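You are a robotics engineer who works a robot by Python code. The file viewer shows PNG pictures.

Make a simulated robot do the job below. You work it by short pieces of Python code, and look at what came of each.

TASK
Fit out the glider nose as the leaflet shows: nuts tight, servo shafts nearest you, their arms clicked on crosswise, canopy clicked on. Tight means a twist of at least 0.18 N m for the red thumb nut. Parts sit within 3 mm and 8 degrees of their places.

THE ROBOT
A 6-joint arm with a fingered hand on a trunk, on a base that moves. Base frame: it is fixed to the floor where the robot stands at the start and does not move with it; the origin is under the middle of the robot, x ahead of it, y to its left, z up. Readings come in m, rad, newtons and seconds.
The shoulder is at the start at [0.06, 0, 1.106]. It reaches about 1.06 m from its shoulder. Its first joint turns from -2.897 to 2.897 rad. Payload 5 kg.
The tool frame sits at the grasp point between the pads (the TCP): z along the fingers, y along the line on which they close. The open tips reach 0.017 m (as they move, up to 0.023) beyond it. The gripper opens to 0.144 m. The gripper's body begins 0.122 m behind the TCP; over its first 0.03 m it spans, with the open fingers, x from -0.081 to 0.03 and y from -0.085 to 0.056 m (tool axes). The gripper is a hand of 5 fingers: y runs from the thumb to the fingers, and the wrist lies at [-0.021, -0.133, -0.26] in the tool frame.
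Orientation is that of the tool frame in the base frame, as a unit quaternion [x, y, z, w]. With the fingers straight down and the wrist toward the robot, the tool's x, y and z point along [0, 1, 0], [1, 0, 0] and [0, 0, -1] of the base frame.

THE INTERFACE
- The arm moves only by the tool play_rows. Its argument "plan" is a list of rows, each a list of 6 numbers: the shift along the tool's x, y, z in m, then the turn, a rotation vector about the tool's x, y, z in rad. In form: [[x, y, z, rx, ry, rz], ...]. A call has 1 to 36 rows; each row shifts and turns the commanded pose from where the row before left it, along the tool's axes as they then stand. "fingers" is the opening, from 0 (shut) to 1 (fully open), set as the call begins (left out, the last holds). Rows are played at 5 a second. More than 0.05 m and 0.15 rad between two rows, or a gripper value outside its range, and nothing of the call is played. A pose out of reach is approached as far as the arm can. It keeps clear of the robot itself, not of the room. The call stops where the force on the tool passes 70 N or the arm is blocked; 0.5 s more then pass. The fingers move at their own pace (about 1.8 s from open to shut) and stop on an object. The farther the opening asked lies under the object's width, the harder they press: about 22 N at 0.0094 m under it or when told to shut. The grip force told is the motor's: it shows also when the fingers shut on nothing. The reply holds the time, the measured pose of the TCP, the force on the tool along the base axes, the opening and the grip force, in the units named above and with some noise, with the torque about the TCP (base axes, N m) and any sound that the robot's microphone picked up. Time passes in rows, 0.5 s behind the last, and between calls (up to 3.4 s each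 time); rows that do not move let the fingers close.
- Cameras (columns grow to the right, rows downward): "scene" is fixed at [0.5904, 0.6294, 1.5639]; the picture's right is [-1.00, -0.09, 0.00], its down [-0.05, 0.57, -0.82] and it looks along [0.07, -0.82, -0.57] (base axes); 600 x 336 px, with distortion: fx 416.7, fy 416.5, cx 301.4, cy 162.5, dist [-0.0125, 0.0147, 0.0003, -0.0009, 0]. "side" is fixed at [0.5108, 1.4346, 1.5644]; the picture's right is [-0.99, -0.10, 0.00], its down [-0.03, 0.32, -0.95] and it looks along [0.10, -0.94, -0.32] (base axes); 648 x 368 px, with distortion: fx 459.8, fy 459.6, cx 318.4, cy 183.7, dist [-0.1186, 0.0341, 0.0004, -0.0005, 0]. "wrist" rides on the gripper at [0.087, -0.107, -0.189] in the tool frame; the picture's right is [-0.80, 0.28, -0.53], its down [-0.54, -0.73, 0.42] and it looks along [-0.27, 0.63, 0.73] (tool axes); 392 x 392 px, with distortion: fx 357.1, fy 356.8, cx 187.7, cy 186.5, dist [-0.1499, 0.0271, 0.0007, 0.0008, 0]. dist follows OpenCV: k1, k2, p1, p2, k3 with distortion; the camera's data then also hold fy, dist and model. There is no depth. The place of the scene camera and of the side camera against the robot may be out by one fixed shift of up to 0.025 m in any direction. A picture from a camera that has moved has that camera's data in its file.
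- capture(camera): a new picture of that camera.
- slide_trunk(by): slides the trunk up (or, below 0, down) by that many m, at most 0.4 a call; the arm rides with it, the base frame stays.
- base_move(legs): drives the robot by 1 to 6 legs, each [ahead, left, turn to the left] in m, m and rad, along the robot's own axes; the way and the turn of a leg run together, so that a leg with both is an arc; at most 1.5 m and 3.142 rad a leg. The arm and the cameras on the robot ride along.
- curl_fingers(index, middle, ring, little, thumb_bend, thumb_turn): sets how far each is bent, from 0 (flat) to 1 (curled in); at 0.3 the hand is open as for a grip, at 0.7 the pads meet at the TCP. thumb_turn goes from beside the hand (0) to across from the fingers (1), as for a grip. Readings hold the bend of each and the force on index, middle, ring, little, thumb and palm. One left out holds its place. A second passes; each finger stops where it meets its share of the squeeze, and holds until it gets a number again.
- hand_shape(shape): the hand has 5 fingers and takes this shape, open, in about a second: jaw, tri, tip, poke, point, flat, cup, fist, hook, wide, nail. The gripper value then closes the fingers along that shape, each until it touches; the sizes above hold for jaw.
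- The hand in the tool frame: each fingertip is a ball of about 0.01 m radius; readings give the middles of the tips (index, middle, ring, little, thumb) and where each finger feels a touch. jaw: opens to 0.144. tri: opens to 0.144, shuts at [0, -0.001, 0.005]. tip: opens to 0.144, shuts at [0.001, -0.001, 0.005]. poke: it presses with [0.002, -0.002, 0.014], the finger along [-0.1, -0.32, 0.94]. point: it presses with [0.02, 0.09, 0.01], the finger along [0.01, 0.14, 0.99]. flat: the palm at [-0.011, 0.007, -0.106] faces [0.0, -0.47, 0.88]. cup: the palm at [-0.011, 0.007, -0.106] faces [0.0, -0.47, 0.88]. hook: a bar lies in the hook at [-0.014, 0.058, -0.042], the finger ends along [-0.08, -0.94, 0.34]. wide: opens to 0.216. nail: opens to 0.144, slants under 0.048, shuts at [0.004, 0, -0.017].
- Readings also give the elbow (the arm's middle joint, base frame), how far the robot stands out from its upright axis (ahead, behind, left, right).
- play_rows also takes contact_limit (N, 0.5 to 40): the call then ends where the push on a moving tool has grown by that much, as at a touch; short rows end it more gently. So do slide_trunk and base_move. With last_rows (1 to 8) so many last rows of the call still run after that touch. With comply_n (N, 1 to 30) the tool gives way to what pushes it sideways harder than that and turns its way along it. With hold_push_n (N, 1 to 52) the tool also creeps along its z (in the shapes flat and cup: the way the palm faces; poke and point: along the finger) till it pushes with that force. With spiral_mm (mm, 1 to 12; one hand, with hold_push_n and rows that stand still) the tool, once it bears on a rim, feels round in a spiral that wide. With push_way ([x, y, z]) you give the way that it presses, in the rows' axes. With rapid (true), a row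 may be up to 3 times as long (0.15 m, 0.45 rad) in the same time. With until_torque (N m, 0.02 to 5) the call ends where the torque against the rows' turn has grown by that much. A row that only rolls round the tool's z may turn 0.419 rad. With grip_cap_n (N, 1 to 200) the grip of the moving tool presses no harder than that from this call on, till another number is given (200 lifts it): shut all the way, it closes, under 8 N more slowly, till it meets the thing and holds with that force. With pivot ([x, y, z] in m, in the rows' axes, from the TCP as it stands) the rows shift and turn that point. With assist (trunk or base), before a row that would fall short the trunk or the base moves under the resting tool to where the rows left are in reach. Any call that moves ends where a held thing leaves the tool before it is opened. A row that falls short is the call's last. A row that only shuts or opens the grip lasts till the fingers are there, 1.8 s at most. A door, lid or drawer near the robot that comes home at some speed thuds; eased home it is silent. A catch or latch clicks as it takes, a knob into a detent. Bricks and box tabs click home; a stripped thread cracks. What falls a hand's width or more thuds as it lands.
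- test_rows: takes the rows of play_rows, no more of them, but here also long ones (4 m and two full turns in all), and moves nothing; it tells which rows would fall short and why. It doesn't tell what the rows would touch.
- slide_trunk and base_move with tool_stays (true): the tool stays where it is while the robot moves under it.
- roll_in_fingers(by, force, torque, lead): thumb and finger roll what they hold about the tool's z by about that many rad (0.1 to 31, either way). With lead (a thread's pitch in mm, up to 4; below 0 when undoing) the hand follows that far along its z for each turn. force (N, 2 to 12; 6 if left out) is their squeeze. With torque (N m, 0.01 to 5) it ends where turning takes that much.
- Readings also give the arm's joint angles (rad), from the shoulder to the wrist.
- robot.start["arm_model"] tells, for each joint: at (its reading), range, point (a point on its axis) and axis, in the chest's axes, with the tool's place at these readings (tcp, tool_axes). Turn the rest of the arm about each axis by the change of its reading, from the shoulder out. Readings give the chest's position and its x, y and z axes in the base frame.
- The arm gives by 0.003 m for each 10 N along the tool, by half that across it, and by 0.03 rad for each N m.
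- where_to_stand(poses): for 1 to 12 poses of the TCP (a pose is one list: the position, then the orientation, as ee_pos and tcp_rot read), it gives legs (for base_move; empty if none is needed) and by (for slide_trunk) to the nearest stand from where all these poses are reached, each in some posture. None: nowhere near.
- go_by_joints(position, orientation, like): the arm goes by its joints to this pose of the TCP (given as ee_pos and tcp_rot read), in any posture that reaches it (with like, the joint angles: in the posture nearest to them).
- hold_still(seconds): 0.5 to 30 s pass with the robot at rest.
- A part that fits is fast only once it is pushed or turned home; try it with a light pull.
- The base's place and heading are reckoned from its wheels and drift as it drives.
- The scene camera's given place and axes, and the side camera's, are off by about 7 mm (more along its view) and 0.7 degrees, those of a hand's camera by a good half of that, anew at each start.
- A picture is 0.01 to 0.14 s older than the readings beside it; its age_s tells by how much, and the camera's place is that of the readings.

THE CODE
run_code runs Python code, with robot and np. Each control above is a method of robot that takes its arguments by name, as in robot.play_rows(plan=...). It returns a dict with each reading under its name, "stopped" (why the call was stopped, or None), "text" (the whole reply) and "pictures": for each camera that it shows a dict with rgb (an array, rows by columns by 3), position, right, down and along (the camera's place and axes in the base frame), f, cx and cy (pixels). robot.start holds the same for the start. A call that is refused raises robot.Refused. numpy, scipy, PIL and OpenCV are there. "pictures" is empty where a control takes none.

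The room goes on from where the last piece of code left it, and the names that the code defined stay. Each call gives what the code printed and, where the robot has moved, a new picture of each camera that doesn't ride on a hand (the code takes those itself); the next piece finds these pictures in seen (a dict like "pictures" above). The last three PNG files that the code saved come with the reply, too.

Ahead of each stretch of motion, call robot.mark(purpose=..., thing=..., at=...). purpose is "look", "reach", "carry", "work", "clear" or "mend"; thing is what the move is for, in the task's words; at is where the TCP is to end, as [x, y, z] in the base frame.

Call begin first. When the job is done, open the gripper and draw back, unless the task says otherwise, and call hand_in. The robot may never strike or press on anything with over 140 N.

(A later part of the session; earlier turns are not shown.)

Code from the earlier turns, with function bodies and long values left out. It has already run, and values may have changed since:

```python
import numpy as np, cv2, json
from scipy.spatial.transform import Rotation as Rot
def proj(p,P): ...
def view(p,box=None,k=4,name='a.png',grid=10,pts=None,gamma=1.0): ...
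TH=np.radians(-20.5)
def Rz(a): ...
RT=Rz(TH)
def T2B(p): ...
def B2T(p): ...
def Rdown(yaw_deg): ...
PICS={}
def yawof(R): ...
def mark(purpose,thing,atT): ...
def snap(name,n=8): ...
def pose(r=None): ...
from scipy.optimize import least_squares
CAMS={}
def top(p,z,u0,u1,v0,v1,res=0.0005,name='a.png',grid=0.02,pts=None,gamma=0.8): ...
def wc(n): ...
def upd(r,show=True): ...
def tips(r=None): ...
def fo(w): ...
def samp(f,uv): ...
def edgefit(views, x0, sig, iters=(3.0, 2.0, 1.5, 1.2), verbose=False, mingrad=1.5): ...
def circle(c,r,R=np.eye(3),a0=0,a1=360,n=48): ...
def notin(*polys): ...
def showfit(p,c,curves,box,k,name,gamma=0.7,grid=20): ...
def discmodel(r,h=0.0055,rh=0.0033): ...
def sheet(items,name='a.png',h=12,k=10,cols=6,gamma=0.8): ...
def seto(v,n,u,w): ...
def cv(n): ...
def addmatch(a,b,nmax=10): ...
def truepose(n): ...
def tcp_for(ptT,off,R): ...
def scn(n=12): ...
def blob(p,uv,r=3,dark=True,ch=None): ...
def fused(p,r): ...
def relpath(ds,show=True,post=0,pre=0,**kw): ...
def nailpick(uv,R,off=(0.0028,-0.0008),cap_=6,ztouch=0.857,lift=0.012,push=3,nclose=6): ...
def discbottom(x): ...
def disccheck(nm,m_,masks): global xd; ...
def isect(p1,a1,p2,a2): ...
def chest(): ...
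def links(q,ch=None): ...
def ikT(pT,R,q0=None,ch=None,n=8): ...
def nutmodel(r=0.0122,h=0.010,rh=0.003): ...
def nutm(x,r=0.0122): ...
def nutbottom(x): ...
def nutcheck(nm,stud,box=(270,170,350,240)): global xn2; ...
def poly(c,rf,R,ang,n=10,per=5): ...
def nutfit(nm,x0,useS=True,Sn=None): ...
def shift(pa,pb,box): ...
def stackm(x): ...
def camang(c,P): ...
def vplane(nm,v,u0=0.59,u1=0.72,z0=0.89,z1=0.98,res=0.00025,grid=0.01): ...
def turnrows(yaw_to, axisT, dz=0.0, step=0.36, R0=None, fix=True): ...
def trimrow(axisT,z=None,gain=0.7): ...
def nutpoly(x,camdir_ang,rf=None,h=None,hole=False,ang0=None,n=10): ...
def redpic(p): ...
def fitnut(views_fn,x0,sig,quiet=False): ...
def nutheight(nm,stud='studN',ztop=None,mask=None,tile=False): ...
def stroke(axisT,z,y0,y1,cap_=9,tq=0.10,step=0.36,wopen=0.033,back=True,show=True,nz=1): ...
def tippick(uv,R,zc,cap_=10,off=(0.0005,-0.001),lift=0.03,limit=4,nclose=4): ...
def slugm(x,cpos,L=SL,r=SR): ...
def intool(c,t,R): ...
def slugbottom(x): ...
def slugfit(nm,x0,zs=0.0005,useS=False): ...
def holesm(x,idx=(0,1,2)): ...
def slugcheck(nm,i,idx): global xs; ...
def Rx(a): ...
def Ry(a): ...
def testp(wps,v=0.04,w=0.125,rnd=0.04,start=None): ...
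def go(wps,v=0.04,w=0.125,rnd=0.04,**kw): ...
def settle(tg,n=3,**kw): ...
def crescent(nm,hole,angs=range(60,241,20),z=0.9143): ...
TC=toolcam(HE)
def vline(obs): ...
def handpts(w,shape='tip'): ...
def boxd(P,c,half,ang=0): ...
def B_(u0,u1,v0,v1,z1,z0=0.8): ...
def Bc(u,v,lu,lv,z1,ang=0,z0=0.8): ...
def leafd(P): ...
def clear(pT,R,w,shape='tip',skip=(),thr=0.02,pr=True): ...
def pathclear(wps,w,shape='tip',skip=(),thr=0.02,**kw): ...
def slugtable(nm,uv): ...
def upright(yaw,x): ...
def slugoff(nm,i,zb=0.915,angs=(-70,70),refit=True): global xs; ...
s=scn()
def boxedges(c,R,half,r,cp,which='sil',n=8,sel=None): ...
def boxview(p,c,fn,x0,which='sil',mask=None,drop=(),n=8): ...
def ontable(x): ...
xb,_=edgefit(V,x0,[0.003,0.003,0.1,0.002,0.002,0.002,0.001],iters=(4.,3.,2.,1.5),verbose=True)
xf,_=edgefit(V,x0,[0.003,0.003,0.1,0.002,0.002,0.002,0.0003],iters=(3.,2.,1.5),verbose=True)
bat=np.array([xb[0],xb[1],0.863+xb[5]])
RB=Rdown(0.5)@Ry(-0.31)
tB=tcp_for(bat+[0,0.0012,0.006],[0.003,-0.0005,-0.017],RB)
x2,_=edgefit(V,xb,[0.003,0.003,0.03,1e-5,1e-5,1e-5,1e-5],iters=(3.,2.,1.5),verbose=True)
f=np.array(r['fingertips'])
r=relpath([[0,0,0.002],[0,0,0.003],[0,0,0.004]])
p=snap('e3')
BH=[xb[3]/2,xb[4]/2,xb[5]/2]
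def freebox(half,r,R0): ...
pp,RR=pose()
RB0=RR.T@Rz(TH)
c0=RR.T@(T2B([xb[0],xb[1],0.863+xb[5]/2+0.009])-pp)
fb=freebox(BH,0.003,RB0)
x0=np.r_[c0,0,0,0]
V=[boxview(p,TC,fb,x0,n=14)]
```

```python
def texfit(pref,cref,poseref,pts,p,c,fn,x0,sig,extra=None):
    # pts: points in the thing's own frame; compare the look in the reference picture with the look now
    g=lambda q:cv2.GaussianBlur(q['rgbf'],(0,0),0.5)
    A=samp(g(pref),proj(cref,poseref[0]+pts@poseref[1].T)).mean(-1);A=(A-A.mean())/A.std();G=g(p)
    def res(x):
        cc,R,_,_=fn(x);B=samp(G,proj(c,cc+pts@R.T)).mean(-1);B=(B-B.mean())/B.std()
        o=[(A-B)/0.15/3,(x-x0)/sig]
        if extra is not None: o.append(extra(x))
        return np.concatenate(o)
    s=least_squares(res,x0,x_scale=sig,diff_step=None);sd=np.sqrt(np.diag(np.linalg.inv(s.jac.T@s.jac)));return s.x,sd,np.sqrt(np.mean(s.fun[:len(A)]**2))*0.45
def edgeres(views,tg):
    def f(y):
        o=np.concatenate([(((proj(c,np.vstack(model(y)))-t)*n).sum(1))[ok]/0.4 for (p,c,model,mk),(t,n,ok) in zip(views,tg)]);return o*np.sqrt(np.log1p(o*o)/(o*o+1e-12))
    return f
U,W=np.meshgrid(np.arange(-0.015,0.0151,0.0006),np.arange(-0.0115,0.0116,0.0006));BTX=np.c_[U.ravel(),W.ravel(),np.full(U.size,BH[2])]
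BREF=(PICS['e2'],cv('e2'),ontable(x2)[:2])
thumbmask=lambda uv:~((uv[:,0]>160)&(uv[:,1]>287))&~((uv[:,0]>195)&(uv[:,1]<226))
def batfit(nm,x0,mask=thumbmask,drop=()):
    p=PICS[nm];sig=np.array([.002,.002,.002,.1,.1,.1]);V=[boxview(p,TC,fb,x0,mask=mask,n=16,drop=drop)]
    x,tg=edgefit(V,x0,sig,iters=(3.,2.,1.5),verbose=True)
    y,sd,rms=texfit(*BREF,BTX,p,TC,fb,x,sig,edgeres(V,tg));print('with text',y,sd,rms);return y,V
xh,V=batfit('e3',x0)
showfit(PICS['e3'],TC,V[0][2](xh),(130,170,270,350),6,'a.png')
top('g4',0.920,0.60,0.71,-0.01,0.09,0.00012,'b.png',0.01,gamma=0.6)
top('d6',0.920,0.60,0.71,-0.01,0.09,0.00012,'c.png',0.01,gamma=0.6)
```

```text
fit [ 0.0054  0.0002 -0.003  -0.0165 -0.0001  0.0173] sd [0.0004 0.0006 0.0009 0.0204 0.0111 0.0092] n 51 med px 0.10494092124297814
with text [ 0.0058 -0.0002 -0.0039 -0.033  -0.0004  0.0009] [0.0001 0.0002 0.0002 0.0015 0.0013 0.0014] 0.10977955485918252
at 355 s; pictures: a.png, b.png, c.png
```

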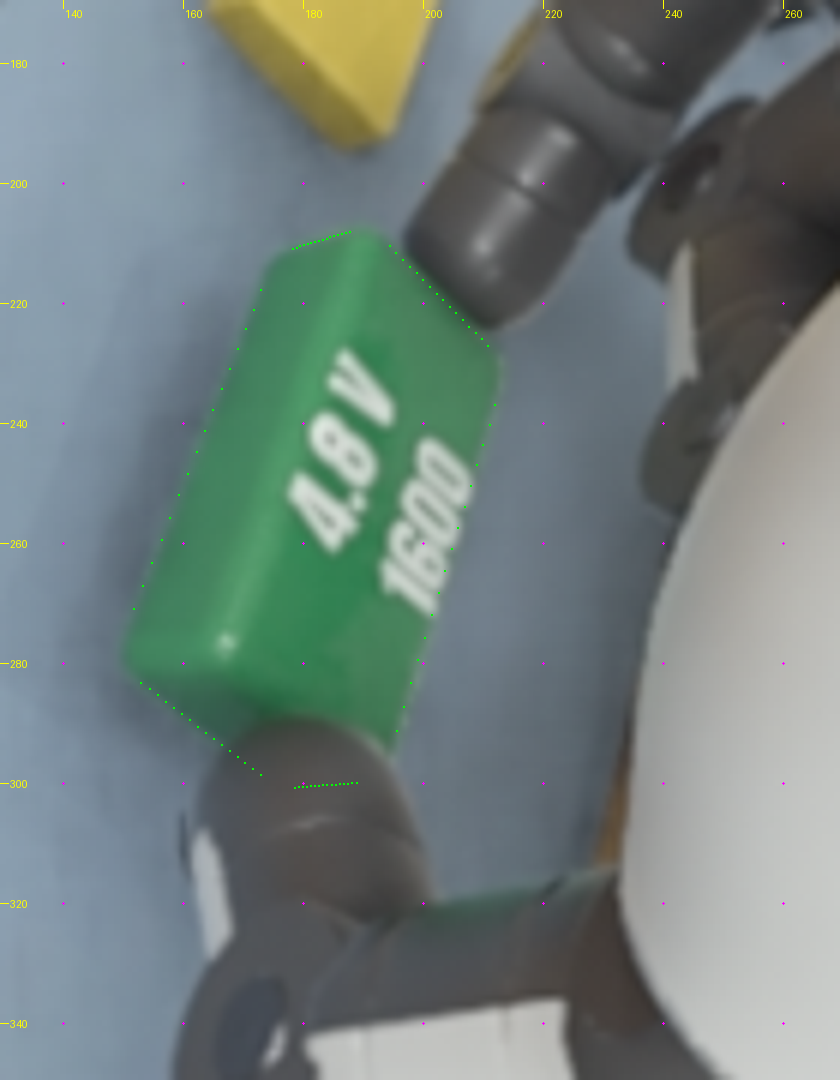

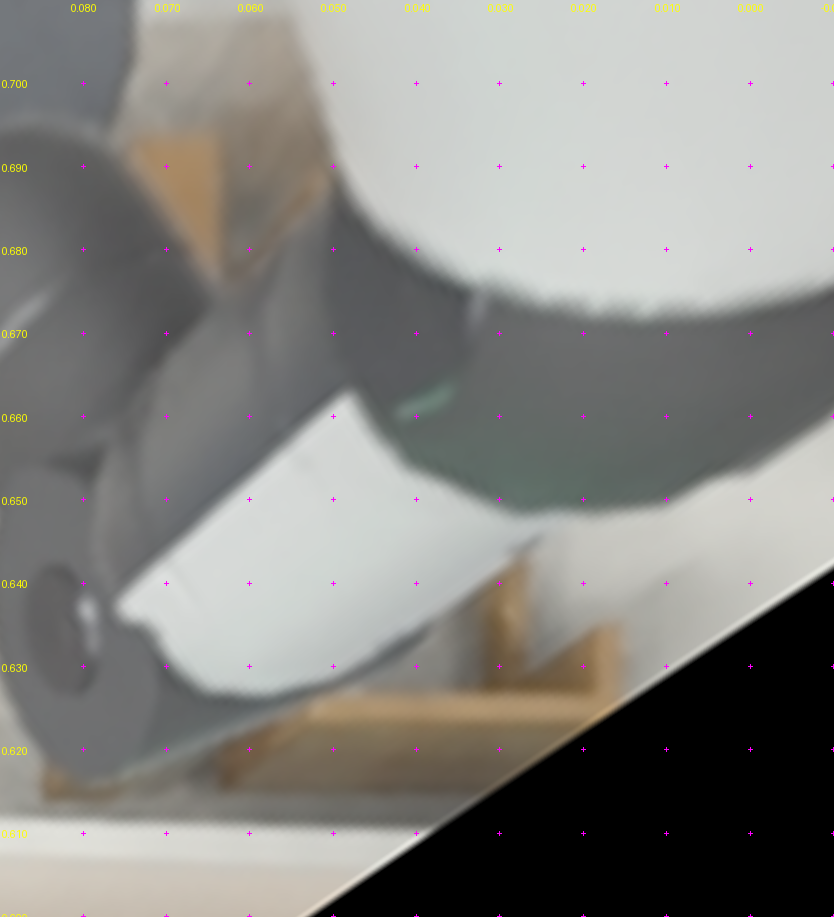

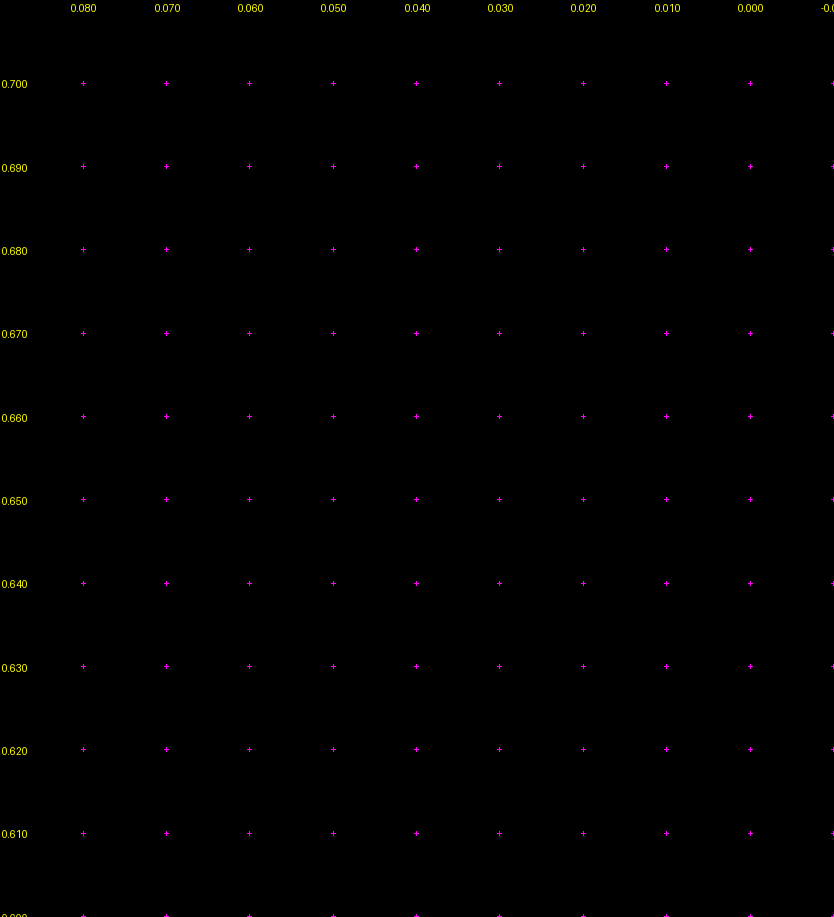

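```python
def handfor(cT,yaw,fn,x,Rextra=np.eye(3)):
    c,Rb,_,_=fn(x);Rh=Rz(TH+yaw)@Rextra@Rb.T;return np.array(cT)-B2T(Rh@c),Rh
bay=np.array([0.6567,0.034])
tg,Rh=handfor([bay[0],bay[1],0.920+BH[2]+0.016],0,fb,xh);print(tg,B2T(Rh[:,2]),yawof(Rh))
wps=[([0.649,0.305,0.93],None),([0.651,0.28,0.99],Rh),([0.656,0.06,0.99],Rh),(tg+[0,0,0.018],Rh),(tg,Rh)]
pathclear(wps,0.055,'nail',v=0.03,rnd=0.02)
print(testp(wps,v=0.03,rnd=0.02))
mark('carry','green battery',tg-[0,0,0.019])
r=go(wps,v=0.03,rnd=0.02,post=1);tips()
p=snap('e4');view(p,None,3,'a.png',grid=20,gamma=0.7)
xh,V=batfit('e4',xh)
```

```text
[0.657  0.0273 0.9422] [ 0.0039 -0.2717 -0.9624] 0.3673886110806231
  path clear: [(19, 'rimF', 'idx1')]
(True, 'every row is in reach\n')
t358.0 T [0.6576 0.0273 0.9443] yaw 0.6 z [ 0.007 -0.274] F [-0.1 -0.  -0.9] Tq [-0.04 -0.01  0.01] w 0.0549 gf 6.8 ff [5.4, 0.0, 0.0, 0.0, 5.4, 0.0] 
    ['touch: [[0.0014, 0.0293, -0.0099], -, -, -, [0.0008, -0.0287, -0.0101]]']
tips [0.0006, 0.037, -0.0104] [0.0012, -0.0383, -0.01] mid [-0.0116, -0.0029, -0.0839]
fit [ 0.0068 -0.0003 -0.004  -0.0845 -0.006  -0.0474] sd [0.0004 0.0006 0.0009 0.0224 0.0127 0.0079] n 53 med px 0.12451053128923024
with text [ 0.0064 -0.0009 -0.005  -0.0461  0.0073 -0.0045] [0.0001 0.0002 0.0002 0.0015 0.0014 0.0008] 0.11283347892013229
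at 358 s; pictures: scene, side, a.png
```

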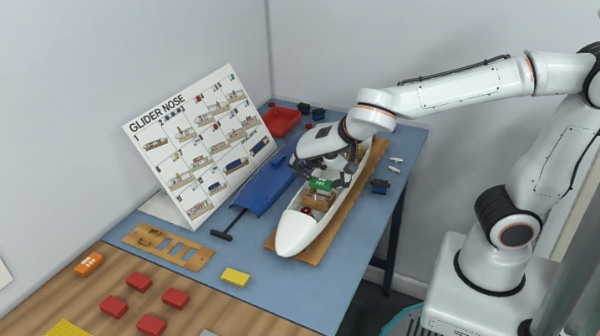

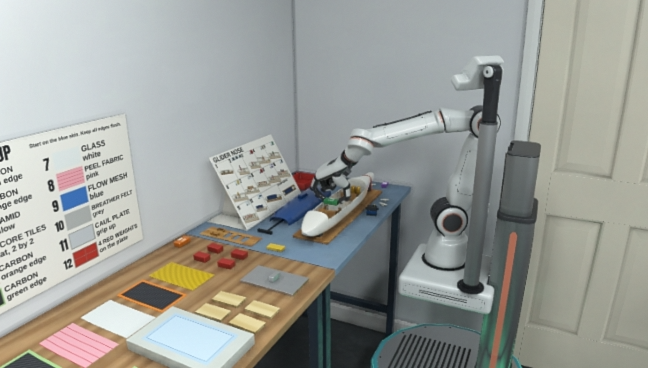

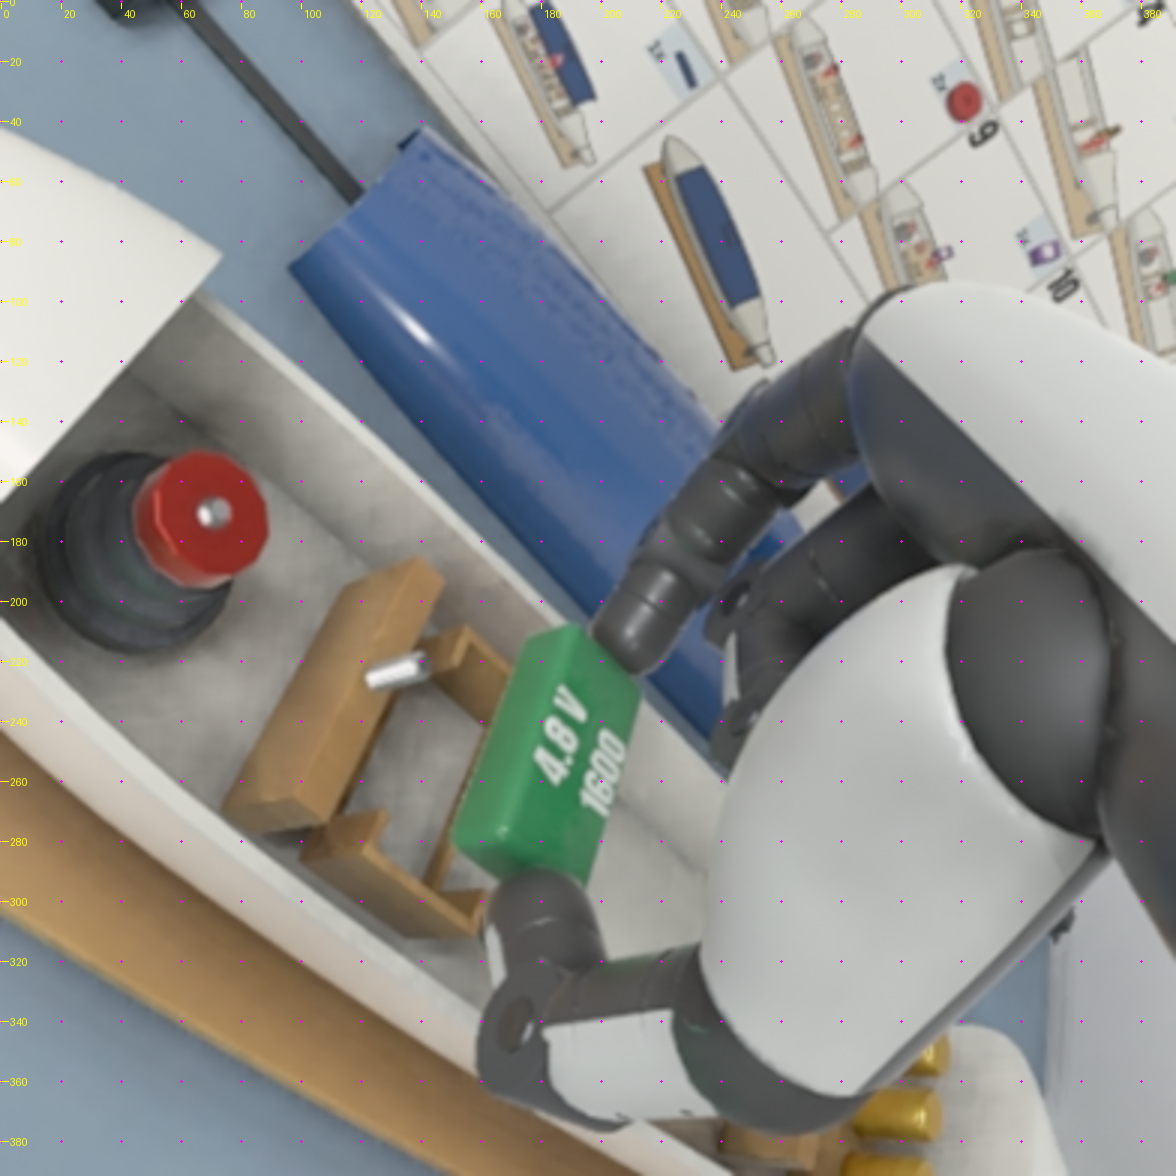

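```python
def baymodel(x,sel=None):
    # x: u,v,z,yaw,Lu,Lv,wall,stub
    u,v,z,a,Lu,Lv,t,st=x;hu,hv=Lu/2,Lv/2;E={}
    for su in(-1,1):
        E[('endi',su)]=[(su*hu,-hv*0.85),(su*hu,hv*0.85)];E[('endo',su)]=[(su*(hu+t),-hv),(su*(hu+t),hv)]
        for sv in(-1,1):
            E[('si',su,sv)]=[(su*(hu-0.001),sv*hv),(su*(hu-st+0.001),sv*hv)];E[('so',su,sv)]=[(su*(hu+t-0.001),sv*(hv+t)),(su*(hu-st+0.001),sv*(hv+t))]
    out=[]
    for k in (sel or E):
        A,B=np.array(E[k]);s=np.linspace(0,1,10 if k[0][0]=='e' else 6)[:,None];P=A*(1-s)+B*s
        out.append((np.c_[P,0*s]@Rz(a).T+[u,v,z])@RT.T)
    return out
xy0=np.array([0.6567,0.034,0.920,0,0.0598,0.0315,0.003,0.009])
showfit(PICS['e4'],cv('e4'),baymodel(xy0),(90,195,200,325),9,'a.png',0.7)
showfit(PICS['g3'],cv('g3'),baymodel(xy0),(100,250,190,360),9,'b.png',0.7)
for n in PICS:
    if 'r' in PICS[n]:
        q=proj(cv(n),T2B([0.6567,0.034,0.92]))[0]
        if 10<q[0]<382 and 10<q[1]<382: print(n,q.round(),end='; ')
```

```text
w0 [366. 316.]; w1 [246. 328.]; g2 [ 78. 261.]; g3 [158. 303.]; g4 [221. 347.]; g5 [251. 342.]; g6 [271. 341.]; g7 [214. 349.]; m3 [248. 345.]; m4 [269. 340.]; m5 [213. 348.]; s1 [251.  85.]; s2 [258.  80.]; s3 [250. 344.]; s4 [263. 343.]; s5 [269. 341.]; s6 [214. 347.]; n3 [241. 347.]; n4 [253. 344.]; n5 [253. 344.]; n6 [209. 198.]; n7 [221. 369.]; n8 [253. 351.]; n9 [254. 351.]; k0 [267. 273.]; k1 [266. 272.]; k2 [267. 273.]; k3 [263. 270.]; k4 [268. 270.]; k5 [267. 273.]; k6 [268. 271.]; k7 [266. 272.]; k8 [266. 273.]; k9 [266. 272.]; k10 [265. 272.]; k11 [266. 271.]; k12 [267. 271.]; k13 [268. 271.]; k14 [267. 271.]; k15 [267. 269.]; k16 [269. 270.]; k17 [265. 271.]; k18 [269. 271.]; k19 [268. 272.]; k20 [267. 269.]; t0 [247. 367.]; t1 [272. 297.]; t2 [231. 309.]; c5 [11. 50.]; e1 [347.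 377.]; e2 [373. 379.]; e3 [364. 379.]; e4 [156. 259.];
at 358 s; pictures: a.png, b.png
```

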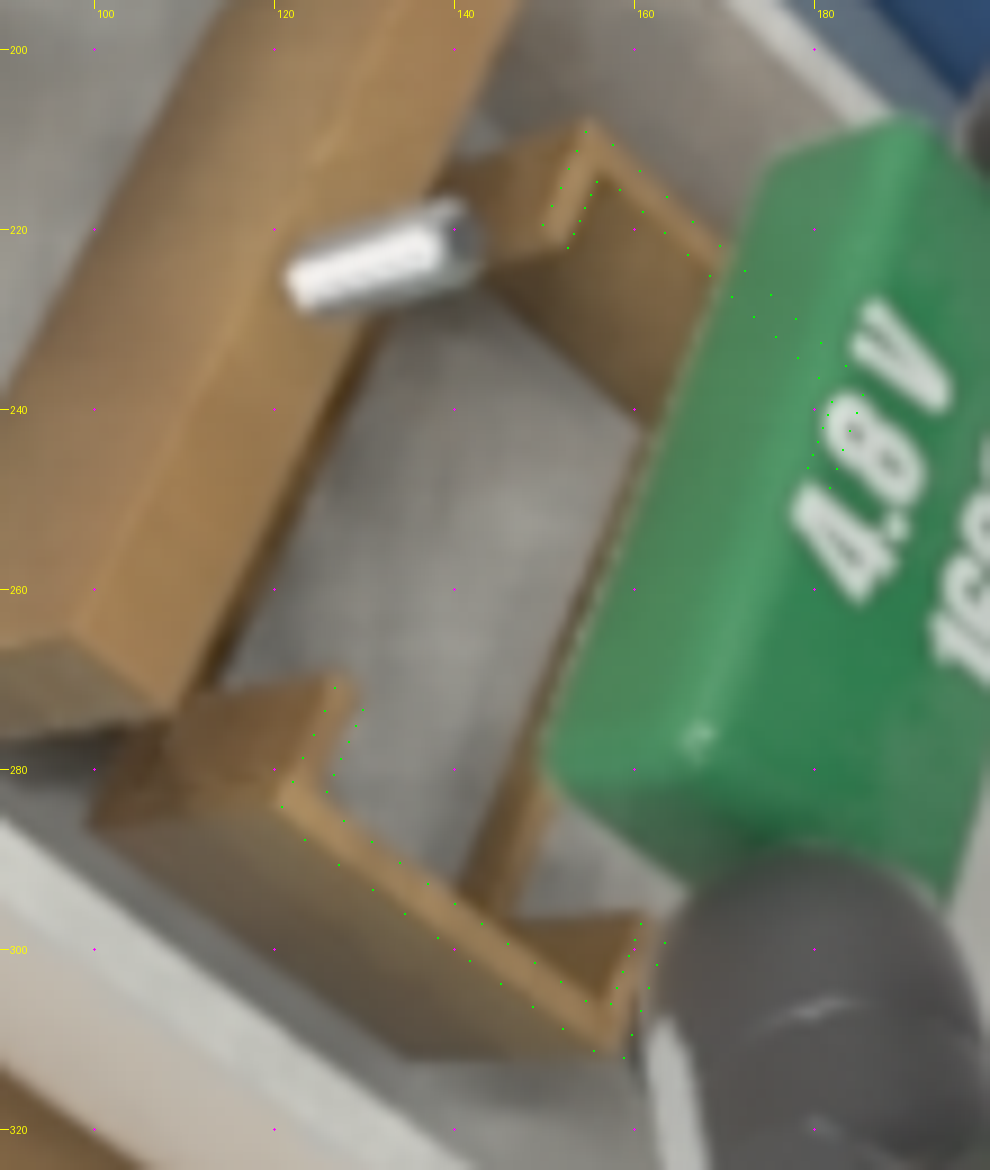

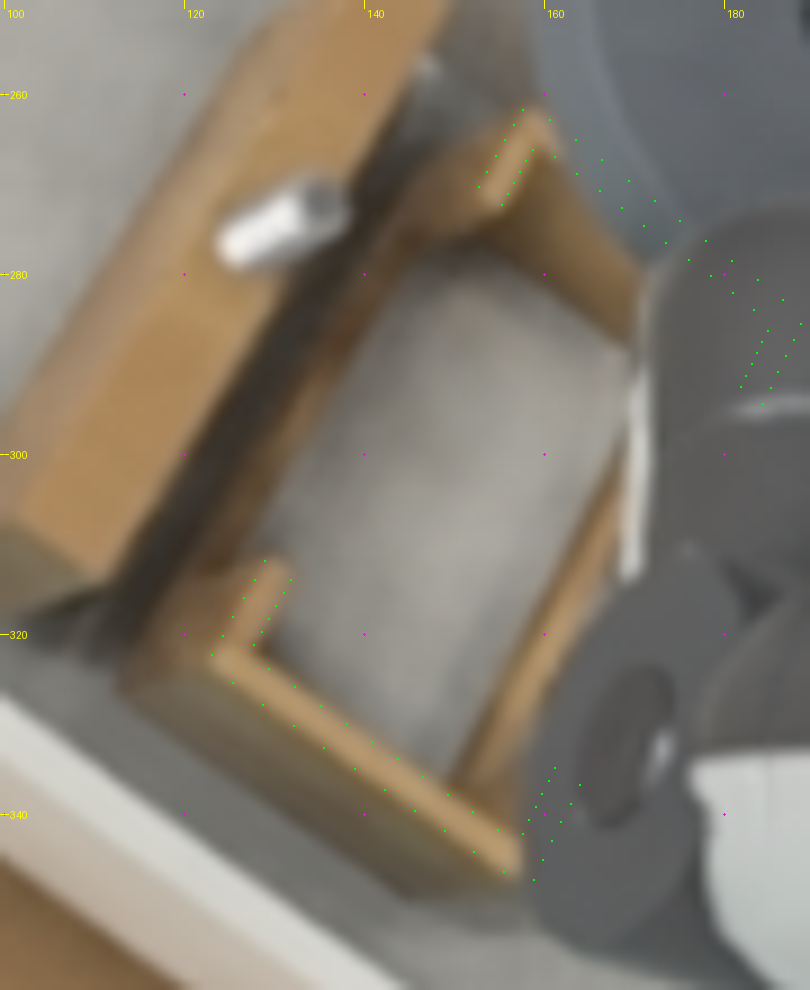

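```python
selA=[('endi',-1),('endo',-1),('si',-1,1),('so',-1,1),('si',1,1),('so',1,1)]
selE=selA+[('si',-1,-1),('endi',1),('endo',1)]
mE=lambda uv:~((uv[:,0]>168)&(uv[:,1]<290))
V=[(PICS['e4'],cv('e4'),lambda x:baymodel(x,selE),mE),(PICS['g3'],cv('g3'),lambda x:baymodel(x,selA),None),(PICS['g2'],cv('g2'),lambda x:baymodel(x),None)]
xy,_=edgefit(V,xy0,[.002,.002,.002,.02,.001,.001,.0005,1e-5],iters=(1.3,1.2,1.0),verbose=True)
showfit(PICS['g2'],cv('g2'),baymodel(xy),(40,215,120,305),11,'b.png',0.7)
for v_ in V:
    xx,_=edgefit([v_],xy,[.002,.002,1e-5,.02,1e-5,1e-5,1e-5,1e-5],iters=(1.3,1.2,1.0),verbose=True)
def inT(fn,x,nm=None):
    pp,RR=pose() if nm is None else fused(PICS[nm],PICS[nm]['r'])
    c,Rb,_,_=fn(x);return B2T(pp+RR@c),Rot.from_matrix(Rz(-TH)@RR@Rb).as_rotvec()
print(inT(fb,xh,'e4'))
s=scn();V2=[boxview(PICS['e4'],TC,fb,xh,mask=thumbmask,n=16)]
pp,RR=fused(PICS['e4'],PICS['e4']['r']);St=intool(s,pp,RR)
showfit(s,St,boxedges(*fb(xh),St['position'])[0]+[(L-pp)@RR for L in baymodel(xy)],(295,170,345,215),18,'a.png',0.8)
```

```text
fit [ 0.6569  0.0341  0.9196 -0.004   0.0595  0.0315  0.003   0.009 ] sd [0.0001 0.0001 0.0002 0.0015 0.0001 0.0001 0.0001 0.    ] n 187 med px 0.193001156532707
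fit [ 0.6573  0.0342  0.9196 -0.0043  0.0595  0.0315  0.003   0.009 ] sd [0.0001 0.0001 0.     0.0024 0.     0.     0.     0.    ] n 58 med px 0.0997289246652235
fit [ 0.6568  0.0338  0.9196 -0.0043  0.0595  0.0315  0.003   0.009 ] sd [0.0001 0.0001 0.     0.0028 0.     0.     0.     0.    ] n 44 med px 0.09337572119124399
fit [ 0.6568  0.0341  0.9196 -0.0029  0.0595  0.0315  0.003   0.009 ] sd [0.0001 0.0001 0.     0.002  0.     0.     0.     0.    ] n 86 med px 0.09933695522880365
(array([0.6566, 0.0348, 0.9474]), array([-0.0158,  0.0062, -0.0007]))
at 358 s; pictures: b.png, a.png
```

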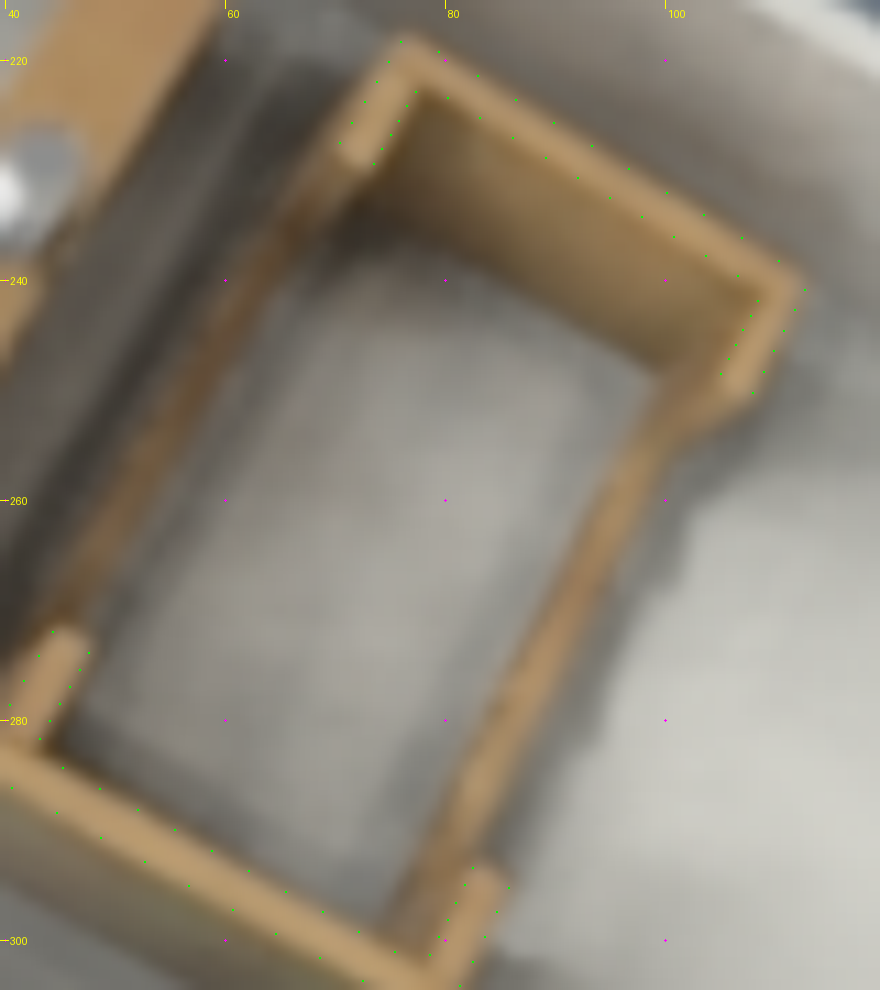

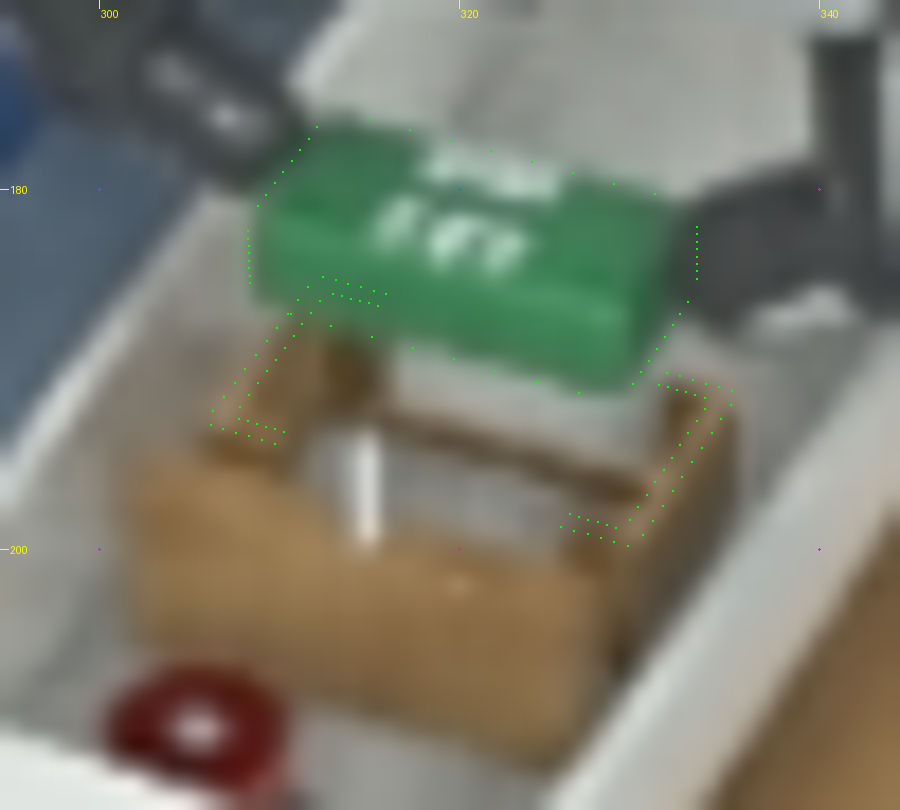

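```python
r=relpath([[0.0002,-0.0002,-0.004],[0,0,-0.005],[0,0,-0.004],[0,0,-0.0025]],contact_limit=3)
def baycheck(nm,xy,sel,mask):
    V=[(PICS[nm],cv(nm),lambda x:baymodel(x,sel),mask)]
    xx,_=edgefit(V,xy,[.002,.002,1e-5,.02,1e-5,1e-5,1e-5,1e-5],iters=(2.,1.3,1.2,1.0),verbose=True);return xx
p=snap('e5');xh,V=batfit('e5',xh);print(inT(fb,xh,'e5'))
xx=baycheck('e5',xy,[('endo',-1),('so',-1,1),('si',-1,1),('so',1,1)],lambda uv:uv[:,0]<170)
pp,RR=fused(p,p['r'])
showfit(p,TC,V[0][2](xh)+[(L-pp)@RR for L in baymodel(xx)],(120,190,230,320),9,'a.png',0.7)
view(p,(120,190,230,320),9,'b.png',0,gamma=0.7)
```

```text
t359.2 T [0.6579 0.0285 0.9288] yaw 0.6 z [ 0.006 -0.275] F [ 0.1  0.1 -0.8] Tq [-0.02  0.02 -0.01] w 0.0549 gf 6.8 ff [5.5, 0.1, 0.0, 0.0, 5.4, 0.0] 
    ['touch: [[0.0007, 0.0288, -0.0095], -, -, -, [0.0014, -0.0292, -0.0101]]']
fit [ 0.0059 -0.0005 -0.0042 -0.0452  0.0173  0.0024] sd [0.0004 0.0007 0.001  0.0233 0.0118 0.0091] n 53 med px 0.13049866563072546
with text [ 0.0061 -0.0006 -0.0046 -0.0486  0.0071 -0.0044] [0.0001 0.0002 0.0002 0.0014 0.0014 0.0012] 0.11513367535212174
(array([0.6571, 0.0356, 0.9315]), array([-0.0195,  0.0064, -0.0005]))
fit [ 0.6571  0.0348  0.9196 -0.0048  0.0595  0.0315  0.003   0.009 ] sd [0.0001 0.0001 0.     0.0034 0.     0.     0.     0.    ] n 24 med px 0.15381901217980035
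at 359 s; pictures: scene, side, a.png, b.png
```

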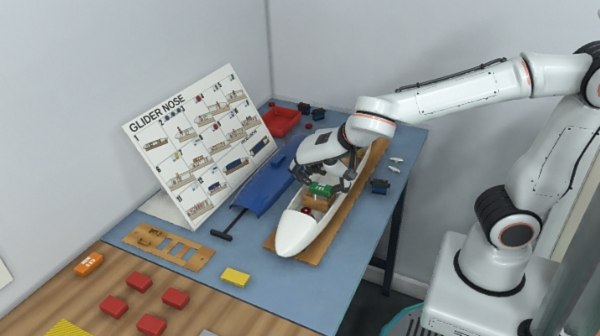

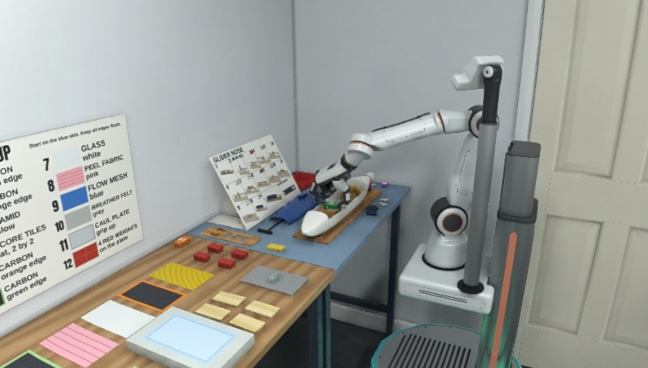

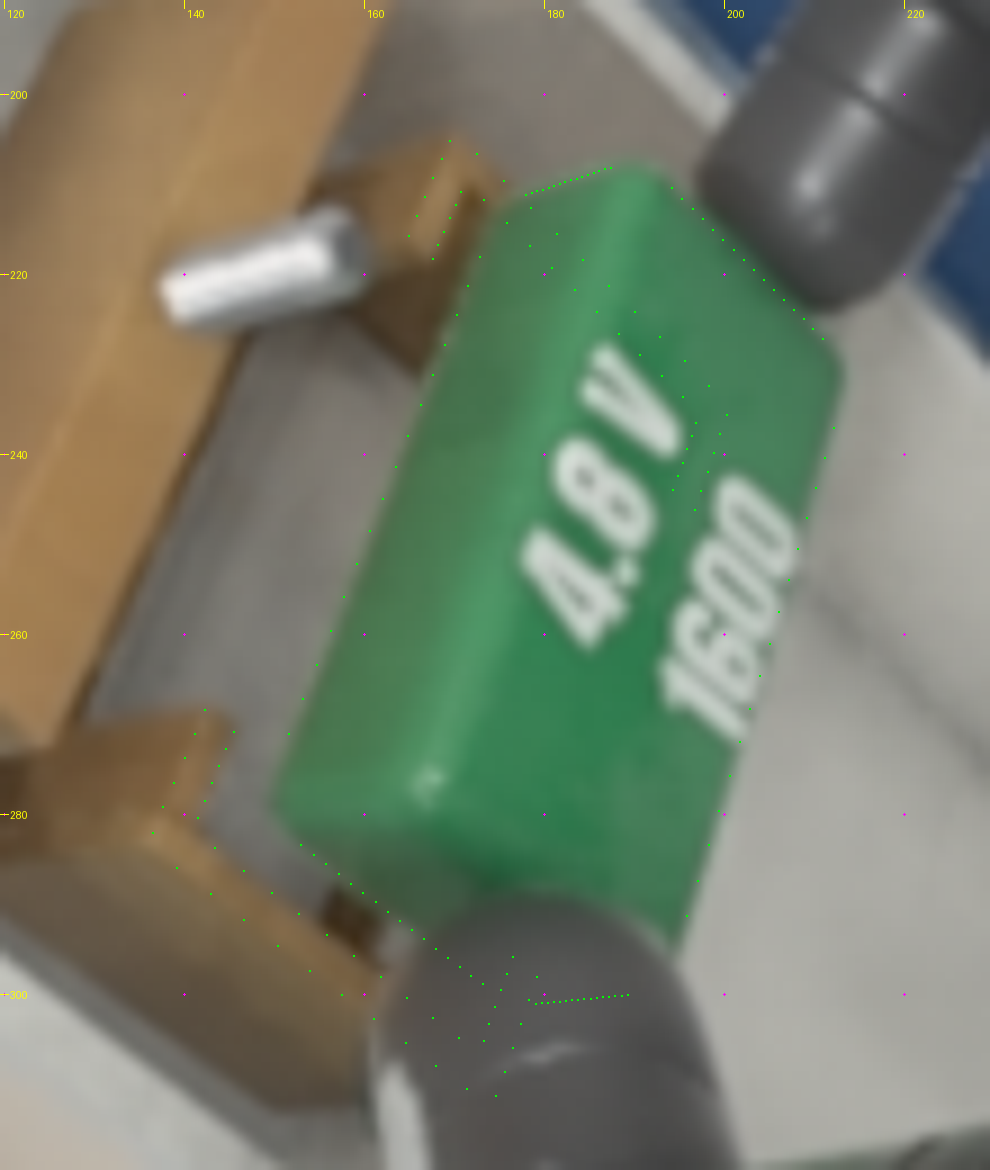

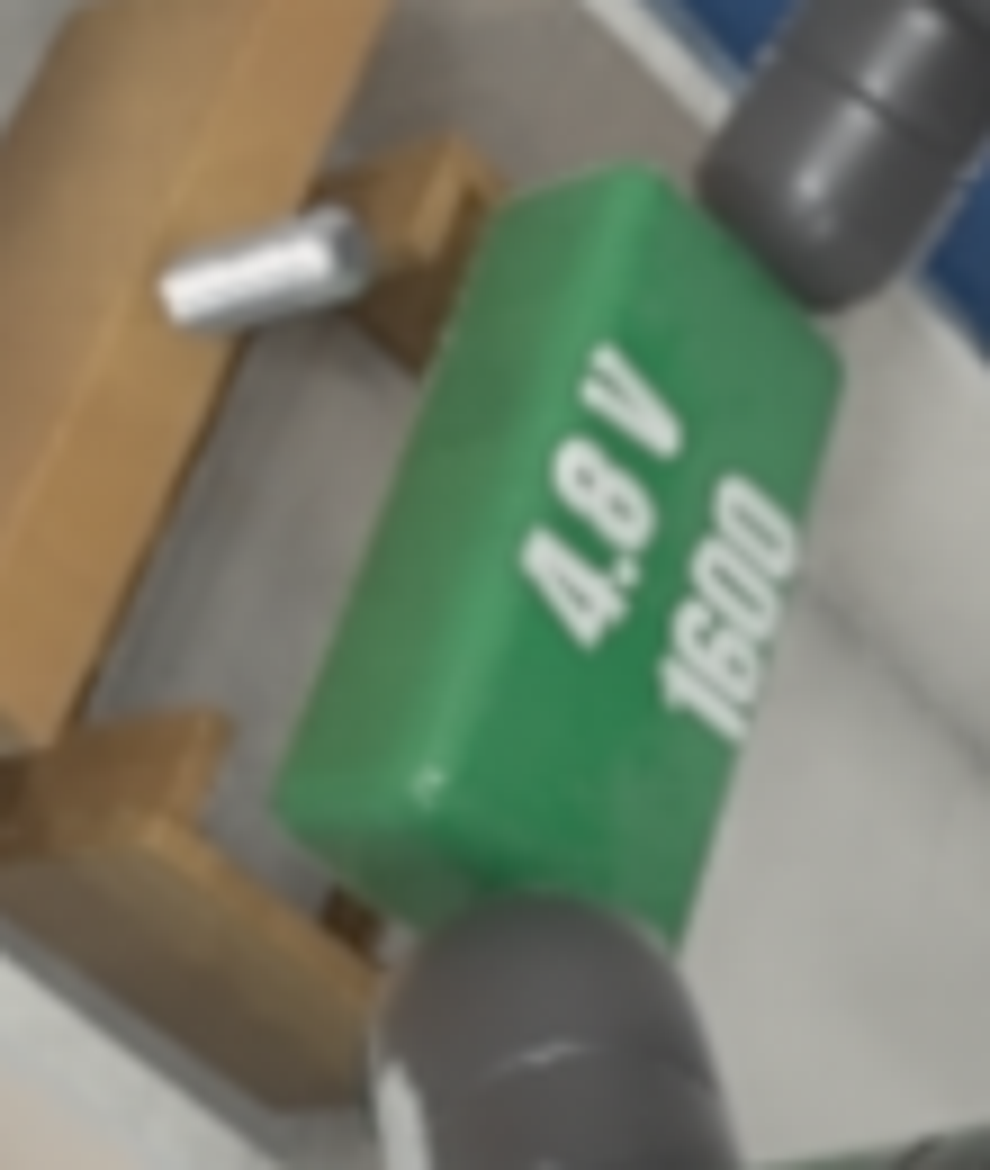

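```python
r=relpath([[0,-0.0005,-0.0015]]+[[0,0,-0.0012]]*7,contact_limit=1.5)
p=snap('e6');xh,V=batfit('e6',xh);print(inT(fb,xh,'e6'))
xx=baycheck('e6',xy,[('endo',-1),('so',-1,1),('si',-1,1),('so',1,1)],lambda uv:uv[:,0]<175)
view(p,(120,190,230,320),9,'b.png',0,gamma=0.7)
s=scn();view(s,(295,170,355,215),16,'a.png',0,gamma=0.8)
```

```text
t360.5 T [0.6586 0.0273 0.9269] yaw 0.7 z [ 0.008 -0.273] F [ 0.3  0.5 -0.4] Tq [-0.   -0.05  0.  ] w 0.0549 gf 6.6 ff [5.8, 0.0, 0.0, 0.0, 5.5, 0.0] STOP:stopped in row 4: the force on the tool changed by as much as was asked; the commanded pose now lies on the row's line, as far along as the tool got
    ['touch: [[0.0007, 0.0289, -0.0103], -, -, -, [0.0009, -0.0287, -0.0107]]', "stopped in row 4: the force on the tool changed by as much as was asked; the commanded pose now lies on the row's line, as far along as the tool got"]
fit [ 0.0063 -0.0008 -0.0049 -0.0304  0.0098  0.0011] sd [0.0005 0.0007 0.0011 0.0242 0.0132 0.0099] n 53 med px 0.12031763032125431
with text [ 0.0065 -0.0007 -0.005  -0.035   0.0018 -0.006 ] [0.0001 0.0002 0.0003 0.0014 0.0014 0.0012] 0.11292218507847863
(array([0.6579, 0.0349, 0.93  ]), array([-0.0036, -0.0009, -0.0016]))
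fit [ 0.6572  0.0344  0.9196 -0.0041  0.0595  0.0315  0.003   0.009 ] sd [0.0001 0.0001 0.     0.0035 0.     0.     0.     0.    ] n 25 med px 0.18361794664175235
at 360 s; pictures: scene, side, b.png, a.png
```

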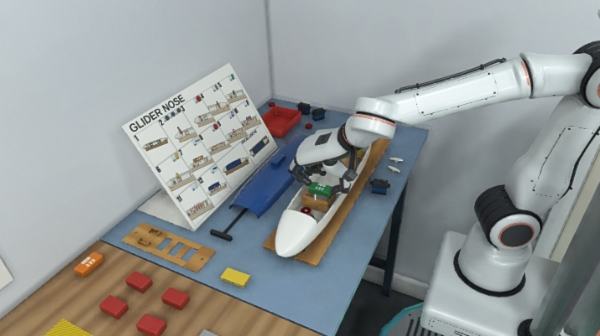

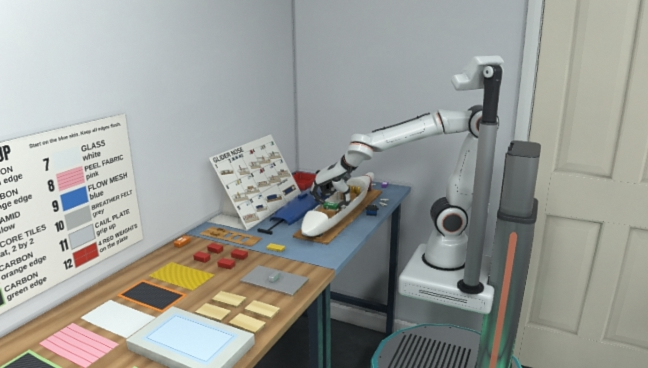

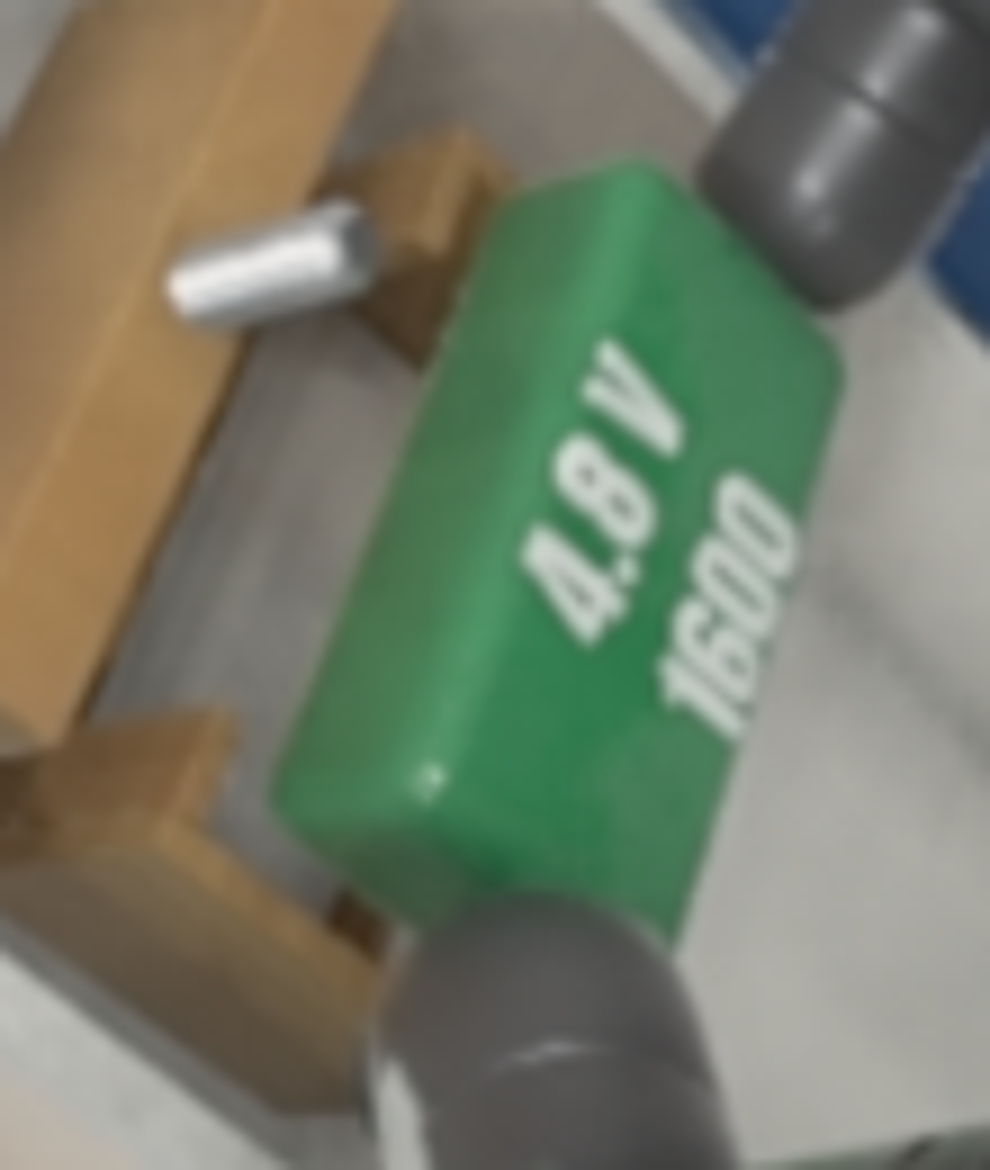

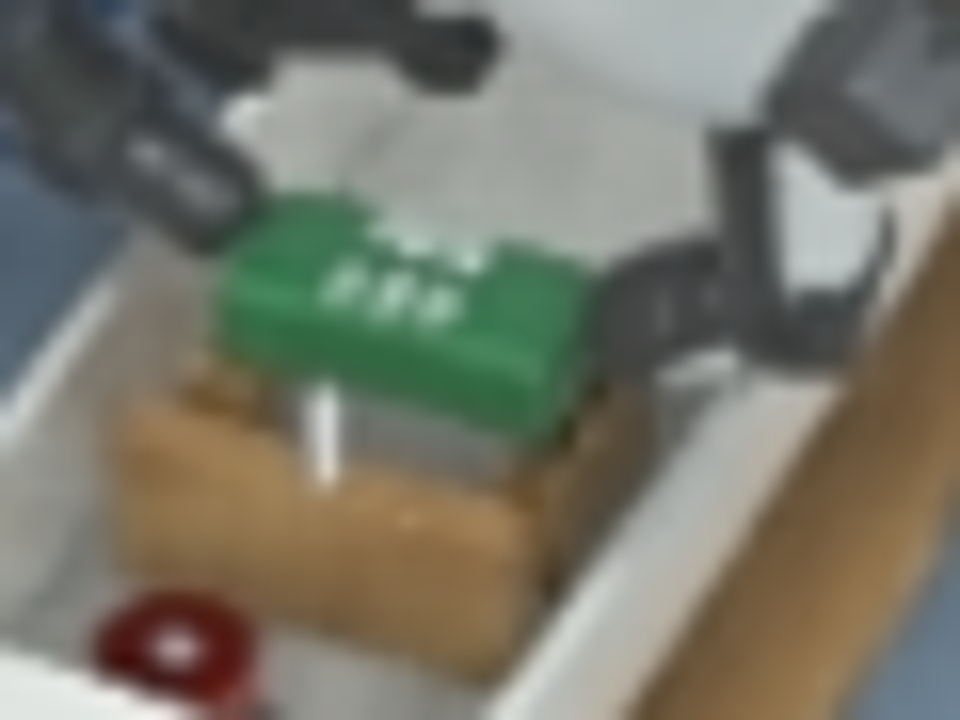

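```python
r=relpath([[-0.0016,0.0,0.0003],[0,0,-0.0006]]+[[0,0,-0.001]]*6,contact_limit=1.5)
p=snap('e7');xh,V=batfit('e7',xh);print(inT(fb,xh,'e7'))
xx=baycheck('e7',xy,[('endo',-1),('so',-1,1),('si',-1,1),('so',1,1)],lambda uv:uv[:,0]<175)
view(p,(120,190,230,320),9,'b.png',0,gamma=0.7)
s=scn();view(s,(295,170,355,215),16,'a.png',0,gamma=0.8)
```

```text
t362.0 T [0.6572 0.0272 0.9255] yaw 0.6 z [ 0.007 -0.274] F [ 0.5 -0.6 -1.2] Tq [-0.    0.03 -0.03] w 0.0549 gf 6.5 ff [5.6, 0.0, 0.0, 0.0, 5.7, 0.0] STOP:stopped in row 5: the force on the tool changed by as much as was asked; the commanded pose now lies on the row's line, as far along as the tool got
    ['touch: [[0.0016, 0.0294, -0.01], -, -, -, [0.0016, -0.0285, -0.0093]]', "stopped in row 5: the force on the tool changed by as much as was asked; the commanded pose now lies on the row's line, as far along as the tool got"]
fit [ 0.0065 -0.0012 -0.0053 -0.0178  0.017  -0.0006] sd [0.0004 0.0007 0.001  0.0212 0.0127 0.0098] n 55 med px 0.1309459604884243
with text [ 0.0063 -0.0005 -0.0046 -0.0322  0.0051 -0.0031] [0.0001 0.0002 0.0003 0.0012 0.0012 0.0012] 0.11405675209274486
(array([0.6566, 0.0345, 0.9282]), array([-0.0021,  0.004 ,  0.0004]))
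fit [ 0.6568  0.0343  0.9196 -0.0035  0.0595  0.0315  0.003   0.009 ] sd [0.0001 0.0001 0.     0.0035 0.     0.     0.     0.    ] n 23 med px 0.10374617417951817
at 362 s; pictures: scene, side, b.png, a.png
```

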